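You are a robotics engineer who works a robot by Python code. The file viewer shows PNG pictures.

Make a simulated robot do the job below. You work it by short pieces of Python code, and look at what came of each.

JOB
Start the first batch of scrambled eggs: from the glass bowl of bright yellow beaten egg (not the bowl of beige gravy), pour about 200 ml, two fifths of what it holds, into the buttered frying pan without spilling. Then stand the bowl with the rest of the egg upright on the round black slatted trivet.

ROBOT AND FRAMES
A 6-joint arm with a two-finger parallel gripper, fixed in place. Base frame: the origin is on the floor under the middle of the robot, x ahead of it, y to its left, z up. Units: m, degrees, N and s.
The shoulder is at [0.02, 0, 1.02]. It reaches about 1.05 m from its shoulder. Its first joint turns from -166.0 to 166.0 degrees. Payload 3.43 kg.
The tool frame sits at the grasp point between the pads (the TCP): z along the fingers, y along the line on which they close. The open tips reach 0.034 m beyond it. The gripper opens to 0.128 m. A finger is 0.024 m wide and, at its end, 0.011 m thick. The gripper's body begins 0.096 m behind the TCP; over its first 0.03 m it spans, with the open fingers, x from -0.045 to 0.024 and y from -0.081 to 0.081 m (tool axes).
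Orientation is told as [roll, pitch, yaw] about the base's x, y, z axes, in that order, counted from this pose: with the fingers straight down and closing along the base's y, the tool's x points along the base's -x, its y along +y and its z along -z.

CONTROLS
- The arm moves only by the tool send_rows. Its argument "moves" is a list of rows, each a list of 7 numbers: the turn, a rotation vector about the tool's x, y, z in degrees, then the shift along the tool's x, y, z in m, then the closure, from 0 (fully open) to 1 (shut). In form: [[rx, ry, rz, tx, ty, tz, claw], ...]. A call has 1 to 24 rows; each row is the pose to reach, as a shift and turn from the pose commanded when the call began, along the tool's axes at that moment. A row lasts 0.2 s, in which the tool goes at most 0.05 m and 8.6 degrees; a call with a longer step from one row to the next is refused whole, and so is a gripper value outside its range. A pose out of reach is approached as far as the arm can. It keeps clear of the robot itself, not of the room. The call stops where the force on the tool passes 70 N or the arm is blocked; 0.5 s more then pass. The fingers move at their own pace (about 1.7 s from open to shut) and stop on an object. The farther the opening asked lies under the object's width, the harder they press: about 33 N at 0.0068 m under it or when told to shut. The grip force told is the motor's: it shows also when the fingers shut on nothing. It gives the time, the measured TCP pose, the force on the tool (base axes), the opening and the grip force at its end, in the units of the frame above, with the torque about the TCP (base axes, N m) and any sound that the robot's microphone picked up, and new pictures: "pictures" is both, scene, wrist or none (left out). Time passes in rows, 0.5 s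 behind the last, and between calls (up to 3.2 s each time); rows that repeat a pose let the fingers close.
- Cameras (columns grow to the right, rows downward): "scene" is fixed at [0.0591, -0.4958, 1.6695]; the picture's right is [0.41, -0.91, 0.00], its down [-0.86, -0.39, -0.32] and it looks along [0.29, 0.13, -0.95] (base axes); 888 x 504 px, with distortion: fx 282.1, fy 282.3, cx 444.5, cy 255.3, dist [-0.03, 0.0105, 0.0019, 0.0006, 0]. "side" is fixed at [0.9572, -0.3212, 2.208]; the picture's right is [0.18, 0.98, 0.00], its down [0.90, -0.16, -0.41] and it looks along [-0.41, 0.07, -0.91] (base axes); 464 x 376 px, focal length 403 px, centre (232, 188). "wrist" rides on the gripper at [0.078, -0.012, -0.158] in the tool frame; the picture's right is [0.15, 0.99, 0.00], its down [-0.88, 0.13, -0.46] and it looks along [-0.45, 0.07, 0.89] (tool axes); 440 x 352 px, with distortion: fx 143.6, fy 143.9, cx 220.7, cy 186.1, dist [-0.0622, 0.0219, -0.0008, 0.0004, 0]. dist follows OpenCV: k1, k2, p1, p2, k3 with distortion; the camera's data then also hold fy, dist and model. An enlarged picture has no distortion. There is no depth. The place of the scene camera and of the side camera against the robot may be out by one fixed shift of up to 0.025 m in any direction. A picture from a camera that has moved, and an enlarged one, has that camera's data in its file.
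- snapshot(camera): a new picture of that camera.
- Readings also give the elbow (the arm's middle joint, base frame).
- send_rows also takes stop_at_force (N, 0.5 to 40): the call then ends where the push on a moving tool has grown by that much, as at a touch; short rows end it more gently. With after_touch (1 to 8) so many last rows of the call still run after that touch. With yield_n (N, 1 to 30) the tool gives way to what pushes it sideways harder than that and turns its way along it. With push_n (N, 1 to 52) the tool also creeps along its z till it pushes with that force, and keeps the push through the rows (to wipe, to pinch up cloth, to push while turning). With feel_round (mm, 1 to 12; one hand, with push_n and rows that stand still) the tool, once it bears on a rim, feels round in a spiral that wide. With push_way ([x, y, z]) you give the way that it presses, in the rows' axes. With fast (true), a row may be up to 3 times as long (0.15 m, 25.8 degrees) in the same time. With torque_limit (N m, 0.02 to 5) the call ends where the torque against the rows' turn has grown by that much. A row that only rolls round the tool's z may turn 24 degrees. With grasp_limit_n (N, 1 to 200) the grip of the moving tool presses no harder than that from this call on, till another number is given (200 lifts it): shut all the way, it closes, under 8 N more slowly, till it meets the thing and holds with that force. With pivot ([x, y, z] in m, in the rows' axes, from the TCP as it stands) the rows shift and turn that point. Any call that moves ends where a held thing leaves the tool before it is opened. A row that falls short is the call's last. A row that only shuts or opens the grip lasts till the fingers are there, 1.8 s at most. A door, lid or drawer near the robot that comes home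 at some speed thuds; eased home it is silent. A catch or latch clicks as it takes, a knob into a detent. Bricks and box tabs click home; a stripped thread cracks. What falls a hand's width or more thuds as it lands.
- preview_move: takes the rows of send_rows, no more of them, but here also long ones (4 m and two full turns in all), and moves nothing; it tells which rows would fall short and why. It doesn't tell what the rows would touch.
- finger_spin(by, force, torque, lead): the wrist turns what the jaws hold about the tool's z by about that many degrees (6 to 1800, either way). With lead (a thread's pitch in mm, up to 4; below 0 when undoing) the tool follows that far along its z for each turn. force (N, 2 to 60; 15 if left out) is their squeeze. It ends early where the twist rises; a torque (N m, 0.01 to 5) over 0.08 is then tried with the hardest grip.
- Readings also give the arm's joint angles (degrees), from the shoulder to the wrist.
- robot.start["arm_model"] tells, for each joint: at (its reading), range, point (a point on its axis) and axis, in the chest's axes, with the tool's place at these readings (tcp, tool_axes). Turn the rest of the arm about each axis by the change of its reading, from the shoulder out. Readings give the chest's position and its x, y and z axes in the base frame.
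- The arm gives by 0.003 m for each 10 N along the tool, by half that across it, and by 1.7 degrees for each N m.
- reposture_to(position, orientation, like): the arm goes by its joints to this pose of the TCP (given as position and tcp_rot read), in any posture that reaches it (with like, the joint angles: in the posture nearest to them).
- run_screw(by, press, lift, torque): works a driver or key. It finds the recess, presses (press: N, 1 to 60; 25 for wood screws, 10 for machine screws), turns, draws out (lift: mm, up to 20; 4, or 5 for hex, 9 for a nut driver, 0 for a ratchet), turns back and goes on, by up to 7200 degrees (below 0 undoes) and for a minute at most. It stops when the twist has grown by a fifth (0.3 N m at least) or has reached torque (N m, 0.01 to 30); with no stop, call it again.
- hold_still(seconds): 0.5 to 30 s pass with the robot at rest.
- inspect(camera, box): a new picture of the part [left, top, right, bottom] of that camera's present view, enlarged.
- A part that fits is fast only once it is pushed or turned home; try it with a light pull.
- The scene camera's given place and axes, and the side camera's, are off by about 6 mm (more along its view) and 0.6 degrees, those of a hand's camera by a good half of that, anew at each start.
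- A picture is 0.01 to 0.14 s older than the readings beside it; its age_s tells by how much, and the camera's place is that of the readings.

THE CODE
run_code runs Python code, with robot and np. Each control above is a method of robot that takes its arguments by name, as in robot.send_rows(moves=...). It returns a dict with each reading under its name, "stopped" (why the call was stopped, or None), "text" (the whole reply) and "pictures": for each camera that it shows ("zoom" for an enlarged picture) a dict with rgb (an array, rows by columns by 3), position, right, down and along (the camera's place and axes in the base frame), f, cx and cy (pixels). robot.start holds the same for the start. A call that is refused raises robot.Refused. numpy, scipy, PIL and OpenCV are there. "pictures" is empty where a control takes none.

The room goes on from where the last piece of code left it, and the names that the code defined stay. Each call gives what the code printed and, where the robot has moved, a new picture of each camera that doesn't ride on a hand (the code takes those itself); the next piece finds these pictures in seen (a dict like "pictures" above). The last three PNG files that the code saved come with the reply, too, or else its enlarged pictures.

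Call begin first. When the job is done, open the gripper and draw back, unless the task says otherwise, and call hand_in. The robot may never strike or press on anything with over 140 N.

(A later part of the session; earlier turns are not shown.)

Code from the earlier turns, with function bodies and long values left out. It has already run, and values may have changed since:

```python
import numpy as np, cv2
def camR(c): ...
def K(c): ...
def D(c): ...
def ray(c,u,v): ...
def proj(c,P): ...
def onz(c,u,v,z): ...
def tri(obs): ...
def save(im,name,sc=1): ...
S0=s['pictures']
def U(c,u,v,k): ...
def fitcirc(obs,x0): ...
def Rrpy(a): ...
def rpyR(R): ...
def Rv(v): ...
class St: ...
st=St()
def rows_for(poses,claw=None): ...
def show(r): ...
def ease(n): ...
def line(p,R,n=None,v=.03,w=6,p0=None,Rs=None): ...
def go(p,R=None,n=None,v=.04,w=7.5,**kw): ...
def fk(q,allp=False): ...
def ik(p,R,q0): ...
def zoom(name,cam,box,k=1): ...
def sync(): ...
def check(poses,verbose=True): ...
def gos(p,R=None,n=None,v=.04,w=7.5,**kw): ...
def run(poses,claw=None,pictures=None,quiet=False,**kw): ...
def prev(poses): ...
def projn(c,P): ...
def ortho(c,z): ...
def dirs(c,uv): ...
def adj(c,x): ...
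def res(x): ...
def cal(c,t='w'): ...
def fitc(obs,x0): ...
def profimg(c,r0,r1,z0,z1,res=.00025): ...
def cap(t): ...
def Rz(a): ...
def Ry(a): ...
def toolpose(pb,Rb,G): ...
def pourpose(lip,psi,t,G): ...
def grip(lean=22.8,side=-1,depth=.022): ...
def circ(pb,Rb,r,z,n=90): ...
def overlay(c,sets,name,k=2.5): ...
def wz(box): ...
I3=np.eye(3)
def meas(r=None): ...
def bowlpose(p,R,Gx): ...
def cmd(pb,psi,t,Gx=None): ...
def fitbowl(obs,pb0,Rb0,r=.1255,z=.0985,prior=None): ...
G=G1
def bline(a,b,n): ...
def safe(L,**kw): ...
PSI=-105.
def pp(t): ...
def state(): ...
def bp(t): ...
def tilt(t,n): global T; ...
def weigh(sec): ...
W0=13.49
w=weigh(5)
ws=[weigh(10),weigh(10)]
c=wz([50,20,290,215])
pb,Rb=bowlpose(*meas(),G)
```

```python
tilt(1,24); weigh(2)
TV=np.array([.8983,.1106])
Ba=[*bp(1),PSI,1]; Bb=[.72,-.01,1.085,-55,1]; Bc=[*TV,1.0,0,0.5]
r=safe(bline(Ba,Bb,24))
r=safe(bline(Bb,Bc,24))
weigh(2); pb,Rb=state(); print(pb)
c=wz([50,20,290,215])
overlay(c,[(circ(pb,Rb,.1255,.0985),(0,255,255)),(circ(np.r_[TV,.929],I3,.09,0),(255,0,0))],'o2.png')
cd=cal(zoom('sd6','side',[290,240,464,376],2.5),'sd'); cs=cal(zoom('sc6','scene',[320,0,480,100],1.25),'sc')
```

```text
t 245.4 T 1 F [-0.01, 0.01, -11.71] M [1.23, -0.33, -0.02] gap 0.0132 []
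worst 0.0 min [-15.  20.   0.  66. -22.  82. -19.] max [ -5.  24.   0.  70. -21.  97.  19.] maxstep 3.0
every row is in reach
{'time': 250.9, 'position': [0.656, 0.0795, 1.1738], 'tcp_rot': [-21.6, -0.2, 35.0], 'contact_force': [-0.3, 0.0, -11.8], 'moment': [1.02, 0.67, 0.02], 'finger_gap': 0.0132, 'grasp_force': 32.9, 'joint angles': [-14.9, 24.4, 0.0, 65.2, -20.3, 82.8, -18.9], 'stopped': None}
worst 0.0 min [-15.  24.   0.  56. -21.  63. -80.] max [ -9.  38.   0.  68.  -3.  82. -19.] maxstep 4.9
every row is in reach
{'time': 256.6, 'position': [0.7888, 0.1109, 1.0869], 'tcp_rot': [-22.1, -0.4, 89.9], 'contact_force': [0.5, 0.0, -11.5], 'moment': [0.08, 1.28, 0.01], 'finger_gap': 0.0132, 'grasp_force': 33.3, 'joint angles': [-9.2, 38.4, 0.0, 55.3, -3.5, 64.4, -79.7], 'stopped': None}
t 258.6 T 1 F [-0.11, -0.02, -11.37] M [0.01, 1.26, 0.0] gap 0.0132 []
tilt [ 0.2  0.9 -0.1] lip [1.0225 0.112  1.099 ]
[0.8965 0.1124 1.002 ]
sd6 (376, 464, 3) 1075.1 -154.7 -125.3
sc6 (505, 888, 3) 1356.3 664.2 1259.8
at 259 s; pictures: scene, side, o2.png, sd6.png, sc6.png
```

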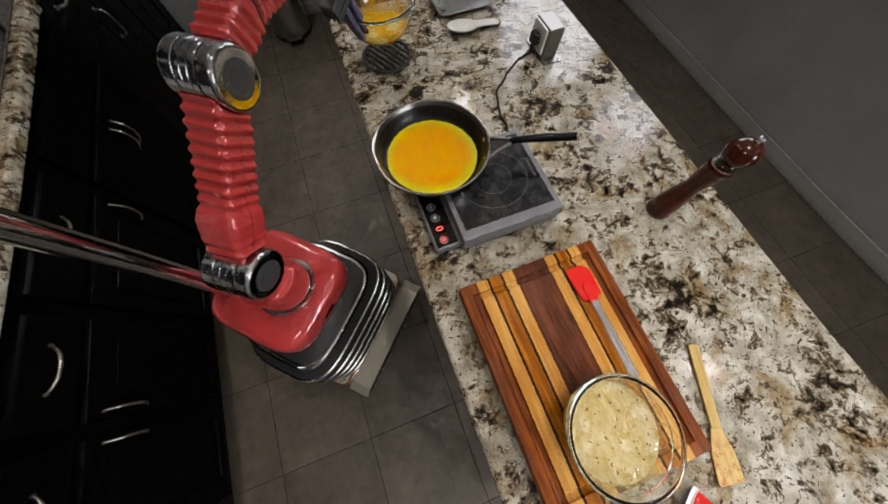

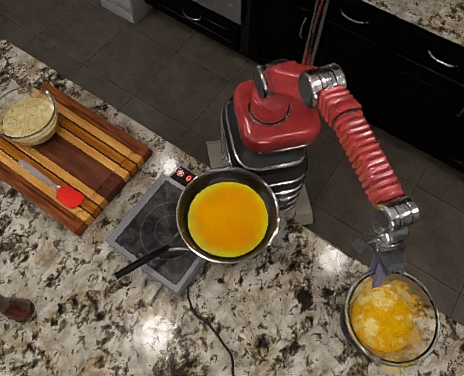

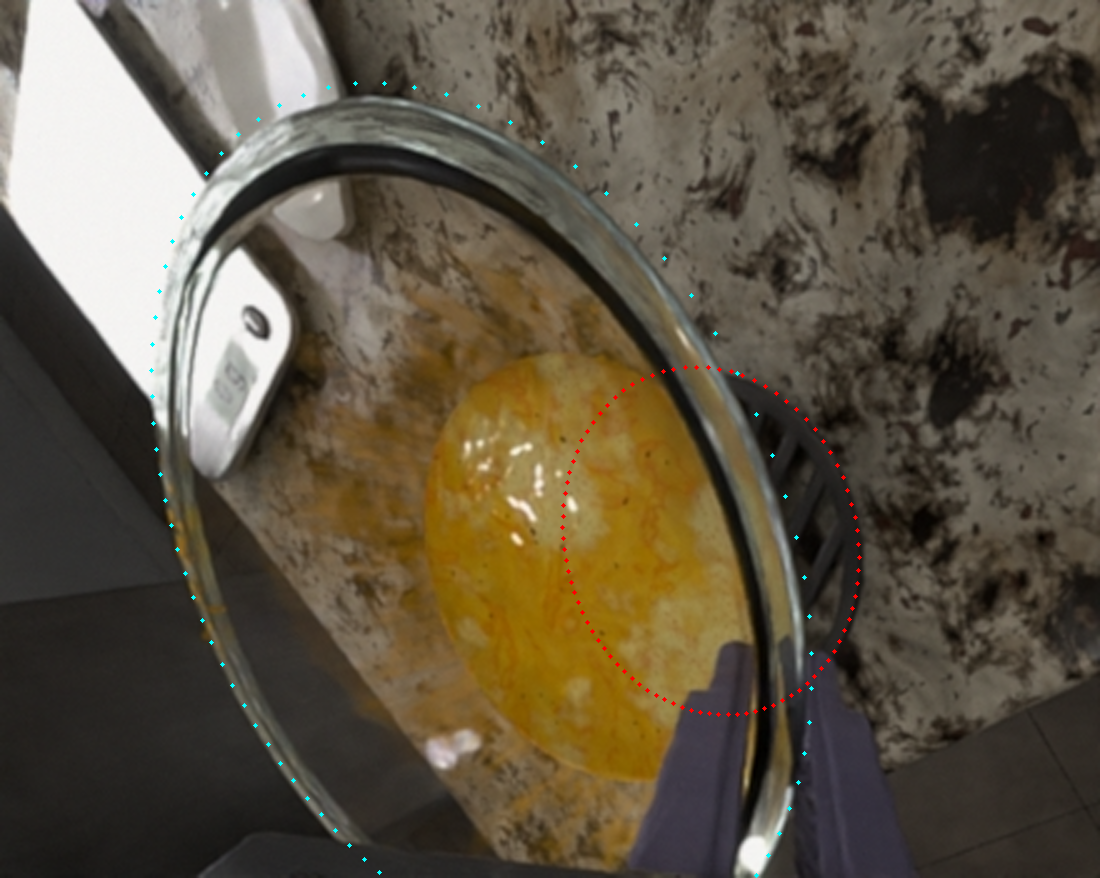

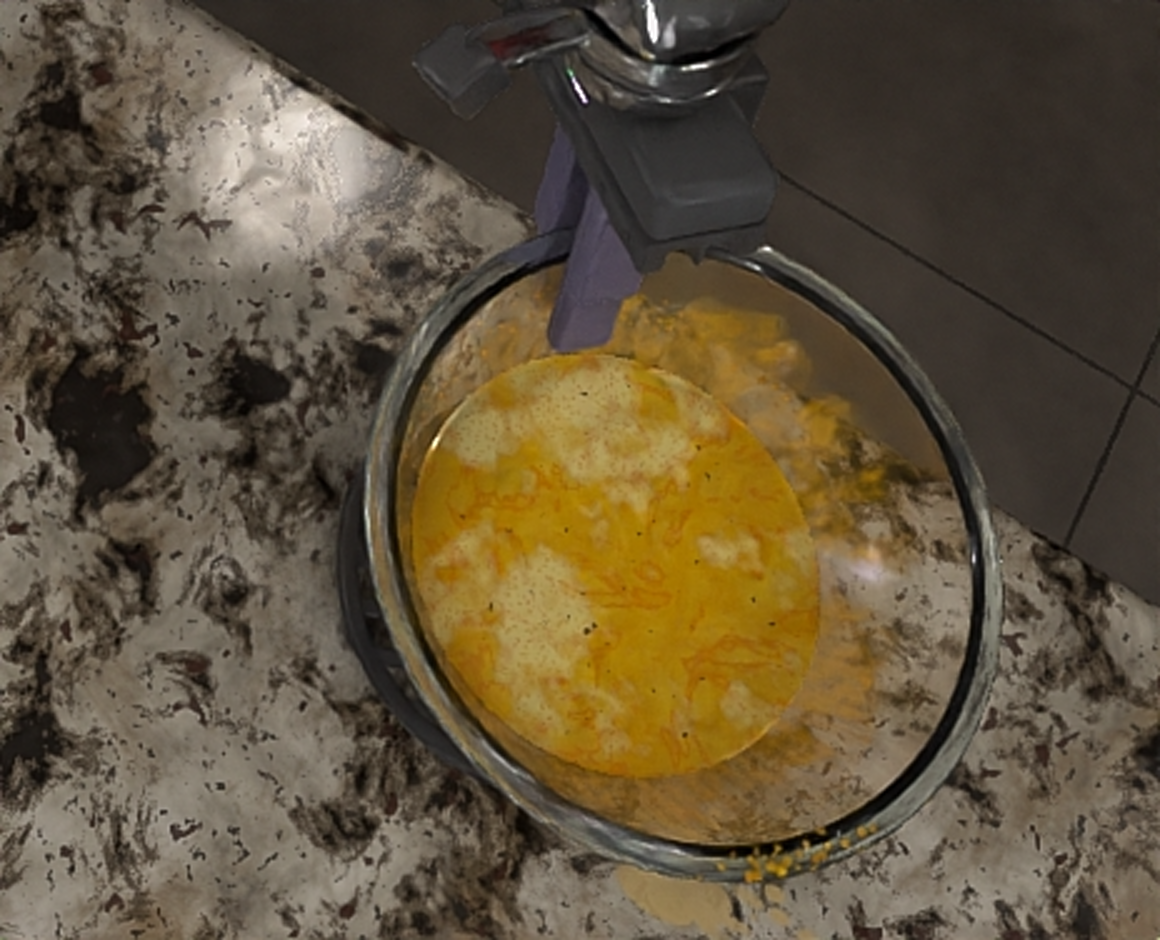

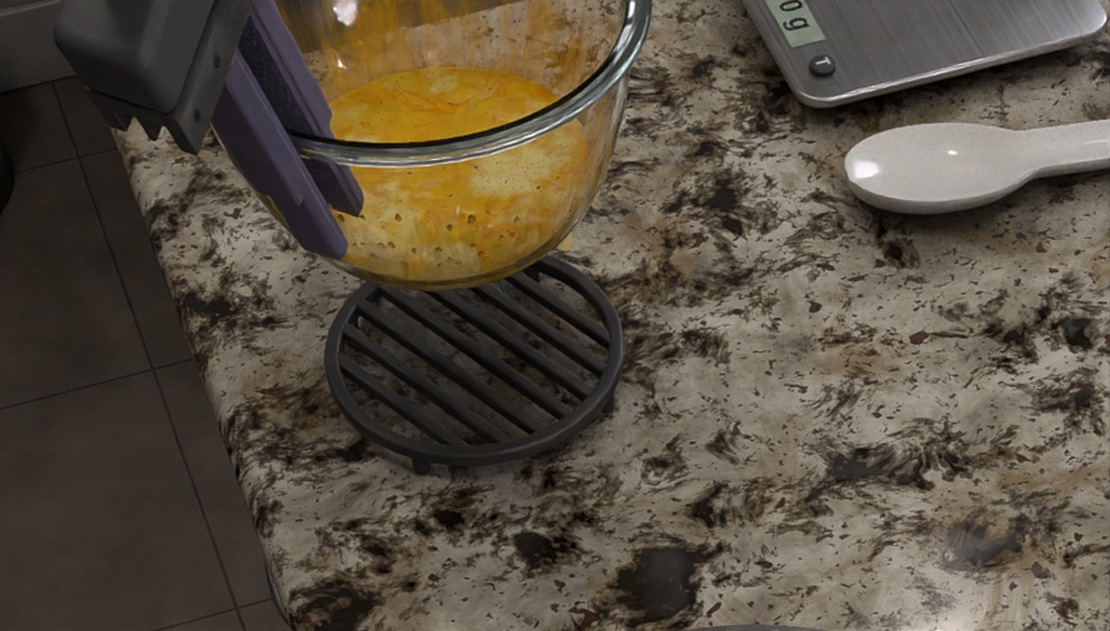

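```python
Bd=[TV[0]+.001,TV[1]-.001,.948,0,-.3]
r=run(bline(Bc,Bd,14)); state()
p0=st.p.copy(); Rk=st.R
L=[(p0-[0,0,.0015*i],Rk) for i in range(1,20)]
r=run(L,stop_at_force=5)
weigh(1.5); pb,Rb=state(); print(pb)
zoom('sc6','scene',[320,0,480,100],1.25)
```

```text
{'time': 261.5, 'position': [0.7889, 0.1109, 1.0331], 'tcp_rot': [-23.2, -0.7, 90.0], 'contact_force': [-0.2, 0.2, -12.2], 'moment': [0.01, 1.22, -0.01], 'finger_gap': 0.0132, 'grasp_force': 33.4, 'joint angles': [-9.2, 38.1, 0.0, 63.7, -3.6, 55.2, -79.2], 'stopped': None}
tilt [ 0.4 -0.2 -0. ] lip [1.0223 0.1124 1.0498]
STOP time: 265.7
position: [0.7896, 0.1111, 1.0096]
tcp_rot: [-24.1, -0.3, 90.1]
contact_force: [0.0, -0.3, -7.0]
moment: [-0.14, 0.92, -0.05]
finger_gap: 0.0132
grasp_force: 32.7
joint angles: [-9.4, 37.9, 0.0, 67.6, -4.4, 50.7, -78.4]
elbow: [0.2966, 0.046, 1.3104]
joints allow a turn about the tool's z of: [250.0, -90.0]
chest position: [0.0002, -0.0005, 1.0186]
chest axes: [[1.0, 0.0, -0.0007], [0.0, 1.0, -0.0001], [0.0007, 0.0001, 1.0]]
stopped in row 19: the force on the tool changed by as much as was asked; the commanded pose now lies on the row's line, as far along as the tool got
t 267.2 T 1 F [-0.39, -0.42, -6.04] M [-0.08, 0.89, -0.05] gap 0.0132 []
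tilt [-0.  -1.1 -0. ] lip [1.0229 0.1129 1.03  ]
[0.9004 0.1128 0.9286]
sc6 (505, 888, 3) 1356.3 664.2 1259.8
at 267 s; pictures: scene, side, sc6.png
```

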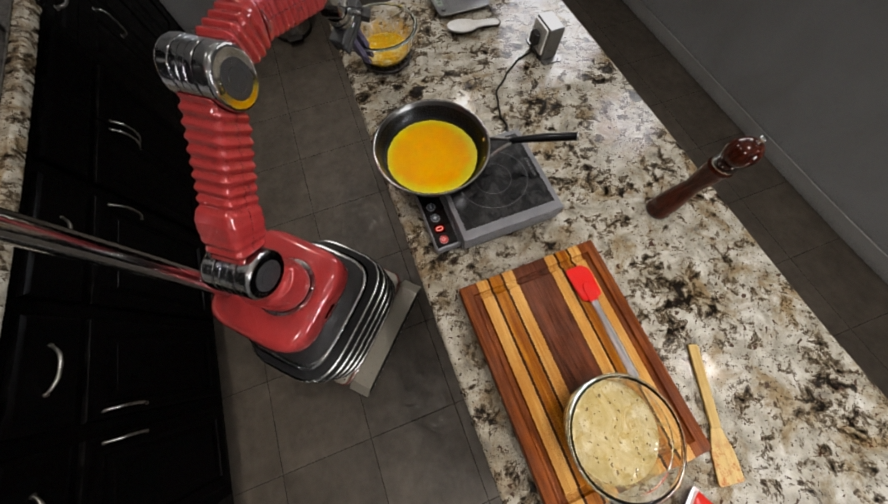

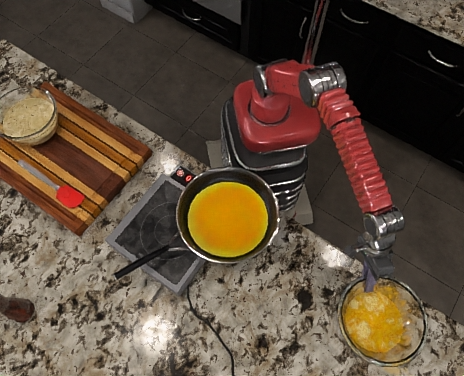

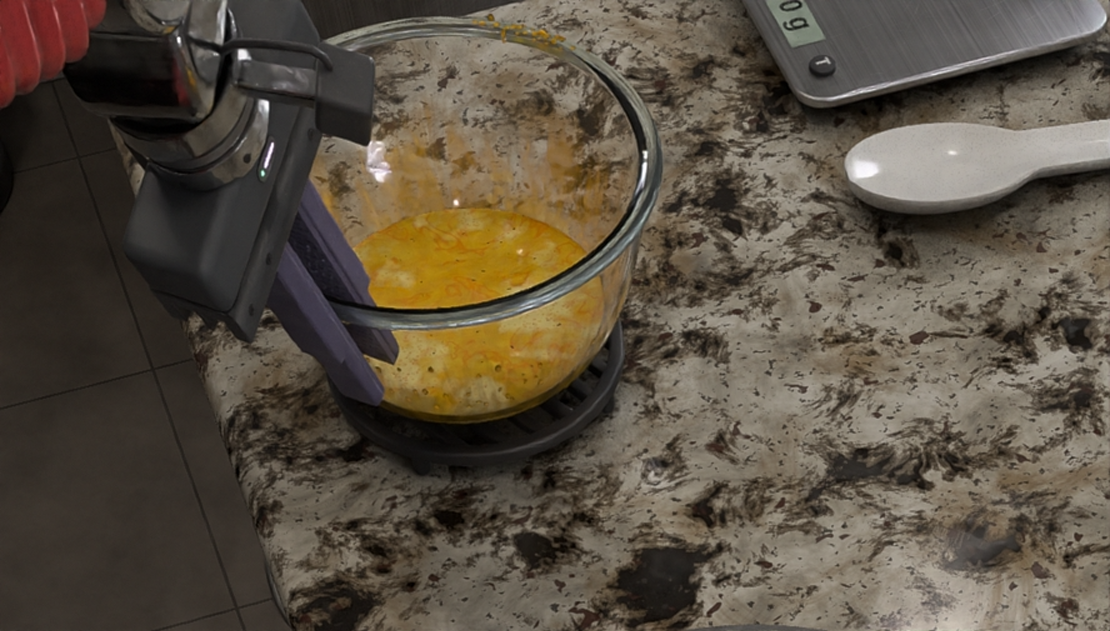

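```python
piv=pb+Rb@np.array([-.045,0,0]); Rd=Ry(1.5)
p1=piv+Rd@(st.p-piv)-[0,0,.0012]; r=run(line(p1,Rd@st.R,n=6)); weigh(1.5); state()
```

```text
{'time': 268.6, 'position': [0.791, 0.1105, 1.0126], 'tcp_rot': [-23.3, -0.6, 90.5], 'contact_force': [-0.8, 1.4, -4.6], 'moment': [-0.13, 0.28, 0.0], 'finger_gap': 0.0132, 'grasp_force': 33.5, 'joint angles': [-9.1, 38.7, 0.0, 65.8, -3.6, 52.2, -79.5], 'stopped': None}
t 270.1 T 1 F [-0.49, -0.36, -4.46] M [-0.15, 0.16, -0.12] gap 0.0132 []
tilt [ 0.3 -0.5  0.3] lip [1.0238 0.114  1.0298]
at 270 s; pictures: scene, side
```

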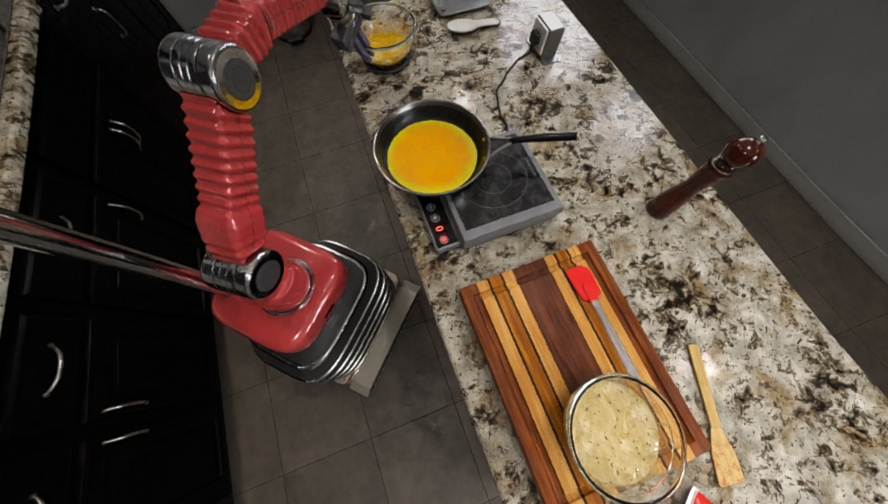

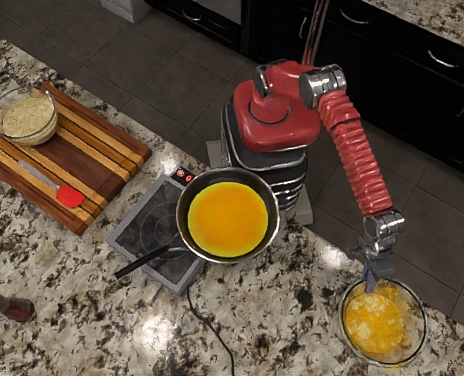

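```python
r=run(line(st.p-[0,0,.0015],st.R,n=4)); weigh(1)
for cl in (.90,.86,.80): r=run([(st.p,st.R)]*3,claw=cl)
r=run([(st.p,st.R)]*4,claw=.5); weigh(1.5)
zoom('sc6','scene',[320,0,480,100],1.25); save(wz([50,20,290,215])['rgb'],'a.png',2.5)
```

```text
{'time': 271.6, 'position': [0.7921, 0.1124, 1.0114], 'tcp_rot': [-23.6, -0.4, 90.0], 'contact_force': [-2.0, -0.1, -2.4], 'moment': [-0.04, 0.09, -0.09], 'finger_gap': 0.0132, 'grasp_force': 33.2, 'joint angles': [-9.3, 38.9, 0.0, 65.7, -4.2, 52.2, -78.8], 'stopped': None}
t 272.6 T 1 F [-1.31, 0.05, -2.85] M [-0.03, 0.03, 0.02] gap 0.0132 []
{'time': 274.3, 'position': [0.7887, 0.1106, 1.0097], 'tcp_rot': [-24.2, -0.4, 90.1], 'contact_force': [-0.2, -0.3, -7.2], 'moment': [-0.09, 0.99, -0.04], 'finger_gap': 0.0132, 'grasp_force': 33.3, 'joint angles': [-9.3, 37.7, 0.0, 67.9, -4.4, 50.3, -78.6], 'stopped': None}
{'time': 276.1, 'position': [0.7885, 0.1104, 1.0095], 'tcp_rot': [-24.2, -0.5, 90.2], 'contact_force': [0.0, -0.7, -0.7], 'moment': [-0.03, 0.0, 0.01], 'finger_gap': 0.0182, 'grasp_force': 0.0, 'joint angles': [-9.3, 37.7, 0.0, 67.9, -4.2, 50.4, -78.8], 'stopped': None}
{'time': 277.2, 'position': [0.789, 0.1104, 1.0096], 'tcp_rot': [-24.2, -0.5, 90.2], 'contact_force': [0.5, -0.3, 0.6], 'moment': [-0.01, -0.02, 0.01], 'finger_gap': 0.025, 'grasp_force': 0.0, 'joint angles': [-9.3, 37.8, 0.0, 67.7, -4.2, 50.5, -78.8], 'stopped': None}
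{'time': 278.9, 'position': [0.7881, 0.1109, 1.0111], 'tcp_rot': [-24.2, -0.5, 90.2], 'contact_force': [0.4, 0.0, 0.4], 'moment': [0.01, 0.01, 0.0], 'finger_gap': 0.0643, 'grasp_force': 0.0, 'joint angles': [-9.3, 37.7, 0.0, 67.9, -4.3, 50.5, -78.8], 'stopped': None}
t 280.4 T 1 F [-0.24, 0.01, 0.07] M [0.0, 0.01, 0.0] gap 0.0643 []
sc6 (505, 888, 3) 1356.3 664.2 1259.8
at 280 s; pictures: scene, side, sc6.png, a.png
```

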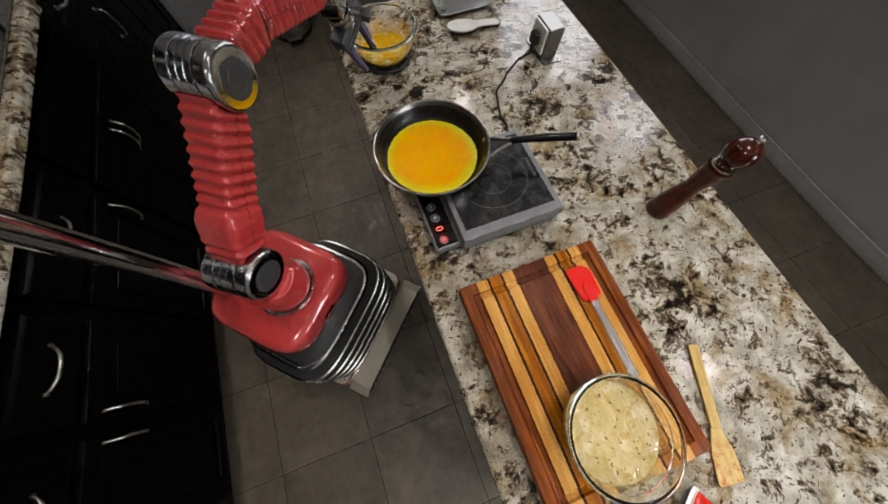

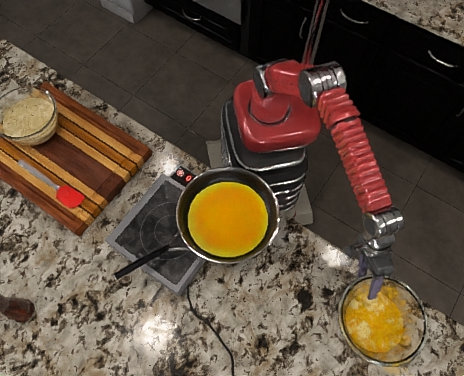

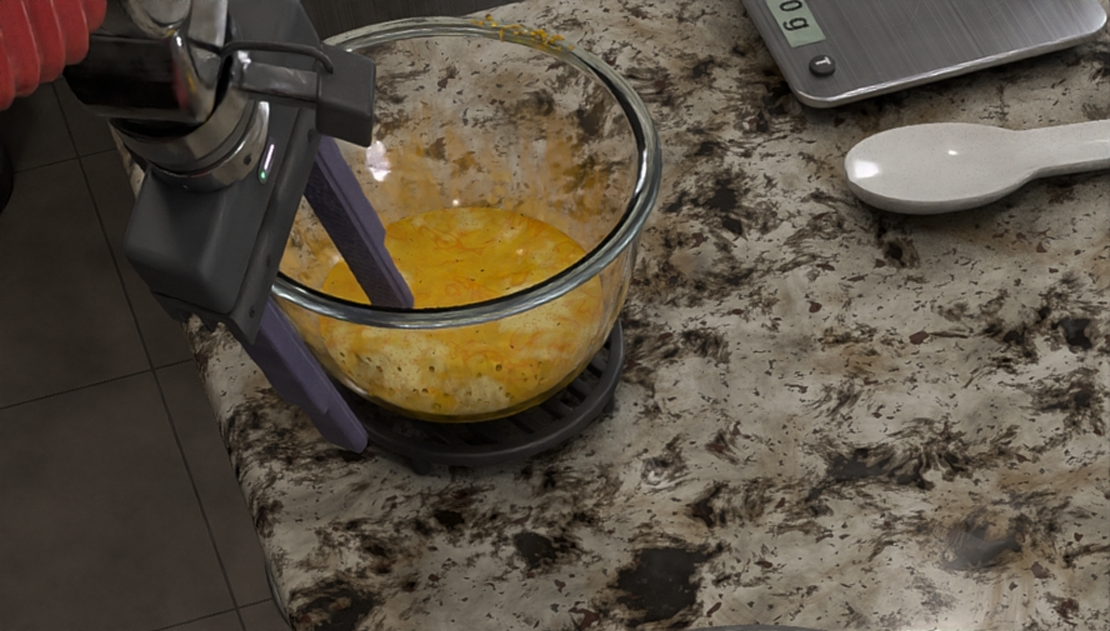

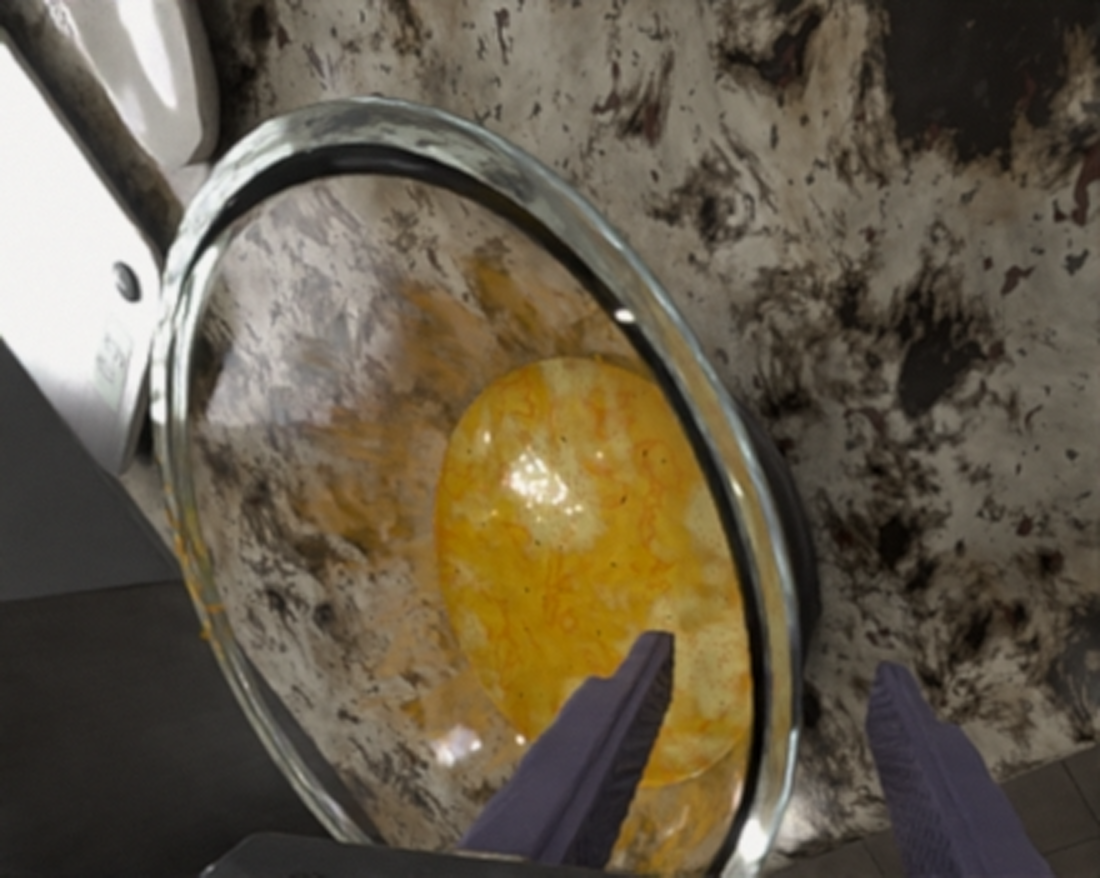

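```python
sync()
r=gos(st.p-st.R[:,2]*.12,st.R,n=14)
if not r.get('bad'):
    cw=wz([70,45,270,215]); save(cw['rgb'],'a.png',2.5)
    r=gos([.52,.16,1.24],Rrpy([-10,0,60]),n=18,claw=0); weigh(3)
    cs=cal(zoom('sc7','scene',[320,0,600,230],1.25),'sc'); cd=cal(zoom('sd7','side',[290,240,464,376],2.5),'sd')
```

```text
{'time': 283.9, 'position': [0.7476, 0.1106, 1.1196], 'tcp_rot': [-21.9, -0.6, 90.2], 'contact_force': [0.4, 0.7, -1.0], 'moment': [0.01, -0.04, 0.01], 'finger_gap': 0.0643, 'grasp_force': 0.0, 'joint angles': [-9.6, 30.9, 0.0, 62.9, -3.3, 64.4, -79.7], 'stopped': None}
{'time': 287.8, 'position': [0.5344, 0.1615, 1.2475], 'tcp_rot': [-7.8, 1.2, 59.9], 'contact_force': [-0.6, 0.0, -0.4], 'moment': [0.05, 0.0, 0.0], 'finger_gap': 0.128, 'grasp_force': 0.0, 'joint angles': [-20.6, 12.9, 0.0, 68.6, -7.0, 94.4, -40.1], 'stopped': None}
t 290.8 T 1 F [0.16, -0.05, 0.01] M [-0.01, 0.0, -0.01] gap 0.128 []
sc7 (505, 888, 3) 601.3 410.5 558.6
sd7 (376, 464, 3) 1075.1 -154.7 -125.3
at 291 s; pictures: scene, side, a.png, sc7.png, sd7.png
```

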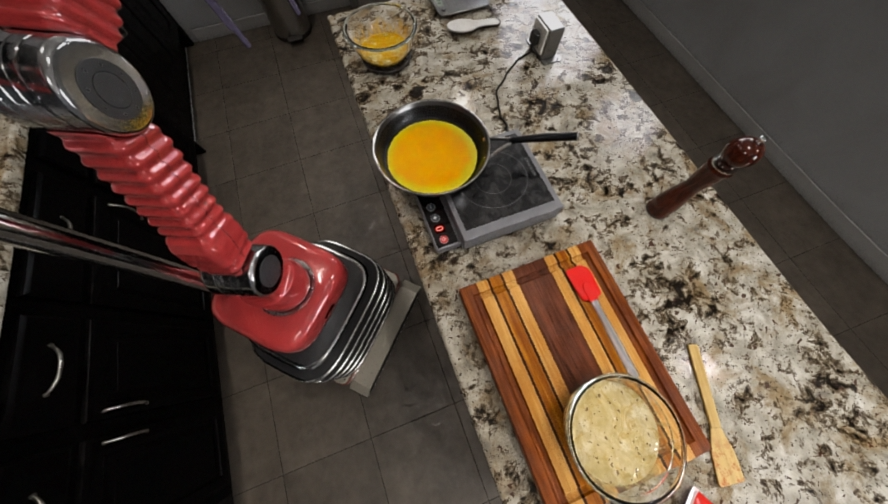

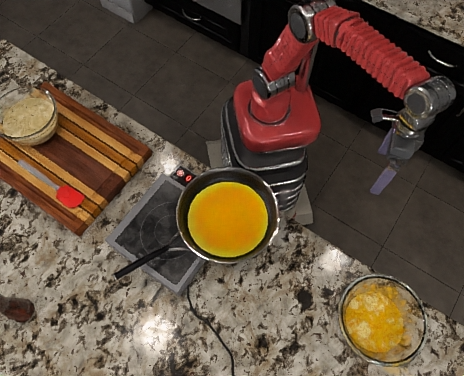

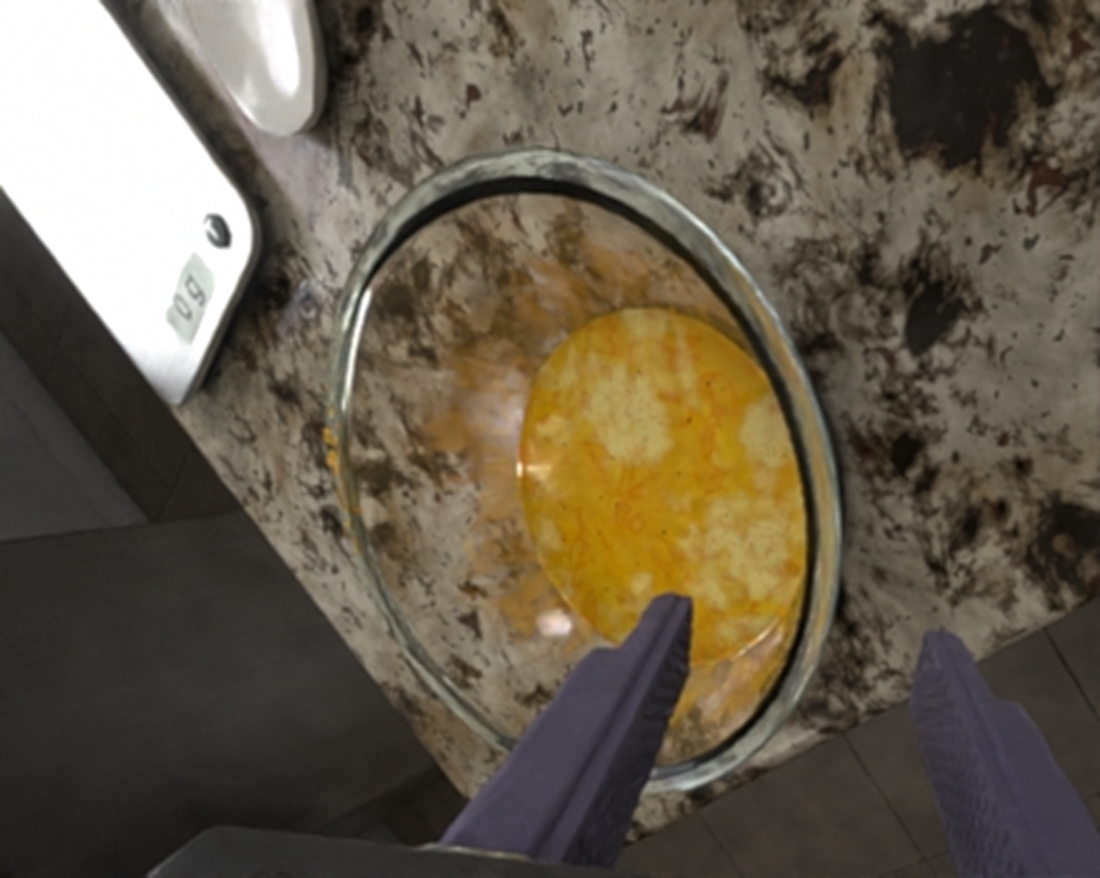

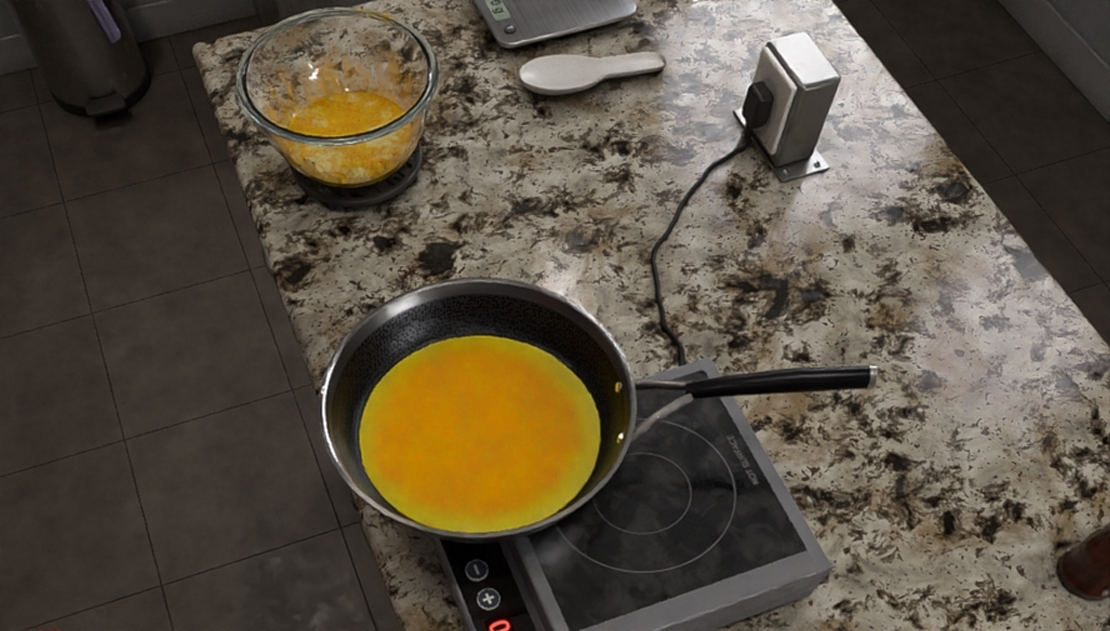

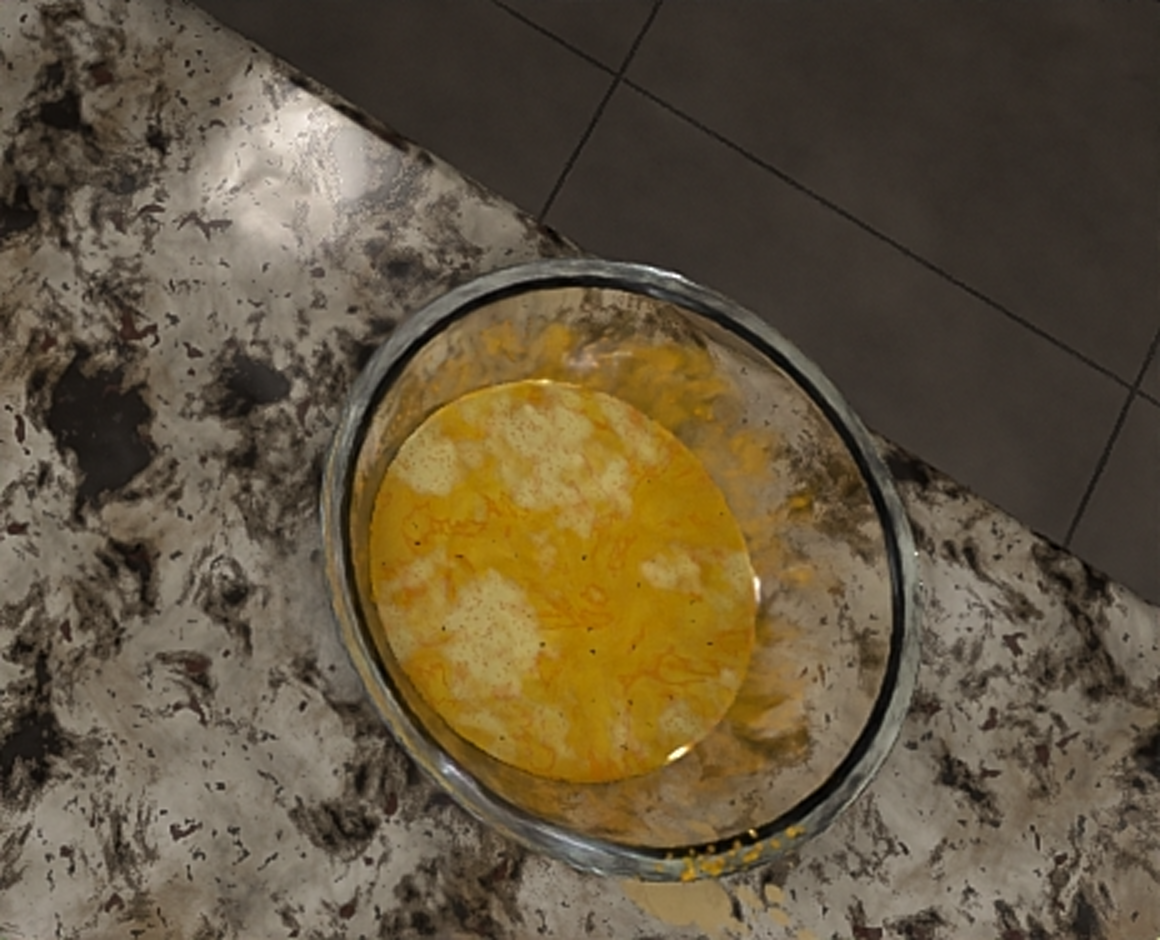

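```python
rim=[U(cd,*p,2.5) for p in [(320,500),(590,257),(920,600),(665,881),(385,340),(810,360),(850,790),(430,780)]]+[U(cs,*p,1.25) for p in [(236,85),(345,7),(439,68),(330,146)]]+[U(cw,*p,2.5) for p in [(327,400),(540,146),(844,530),(690,790)]]
x,_=fitc(rim,[.9,.11,1.03,.125]); print('rim',x,'off trivet centre',x[:2]-TV)
egg=[U(cd,*p,2.5) for p in [(370,550),(540,379),(757,610),(595,783)]]+[U(cw,*p,2.5) for p in [(519,470),(645,307),(570,605),(745,352),(740,655)]]+[U(cs,*p,1.25) for p in [(350,91),(390,102),(305,105)]]
y,_=fitc(egg,[.9,.11,.955,.083]); print('egg',y,'below rim',x[2]-y[2],'(start 0.066)','drop ml',np.pi*((y[3]+.0915)/2)**2*((x[2]-y[2])-.0657)*1e6)
a=S0['scene']['rgb'];b=robot.snapshot(camera='scene')['pictures']['scene']['rgb']
save(np.vstack([a[:,300:],b[:,300:]]),'cmp.png')
```

```text
rim [0.8966 0.1124 1.0287 0.1247] off trivet centre [-0.0017  0.0018]
egg [0.8974 0.1146 0.9535 0.0855] below rim 0.0751844993374664 (start 0.066) drop ml 233.3126801541313
at 291 s; pictures: cmp.png
```

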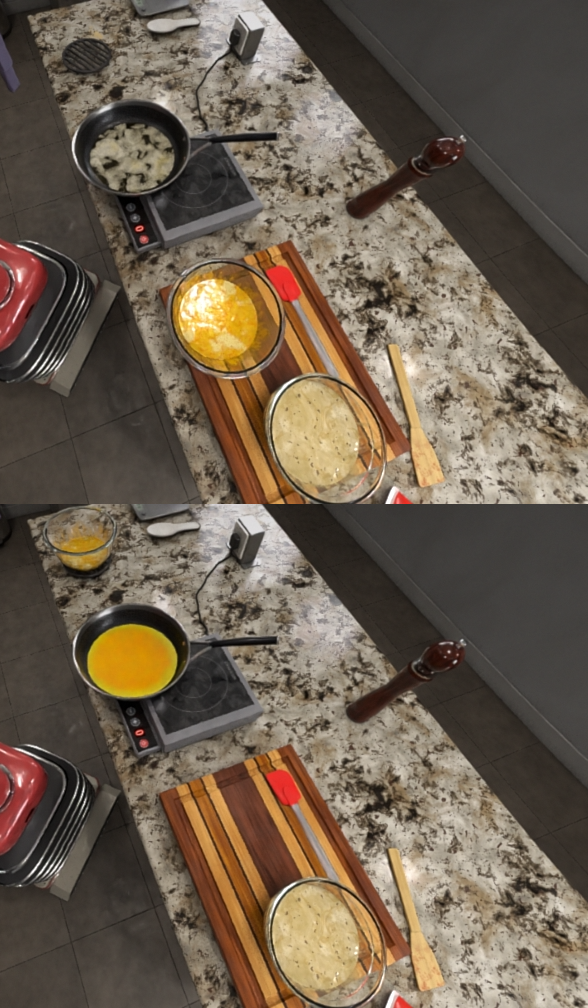

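Request:
hand_in()

```text
Handed in.
```

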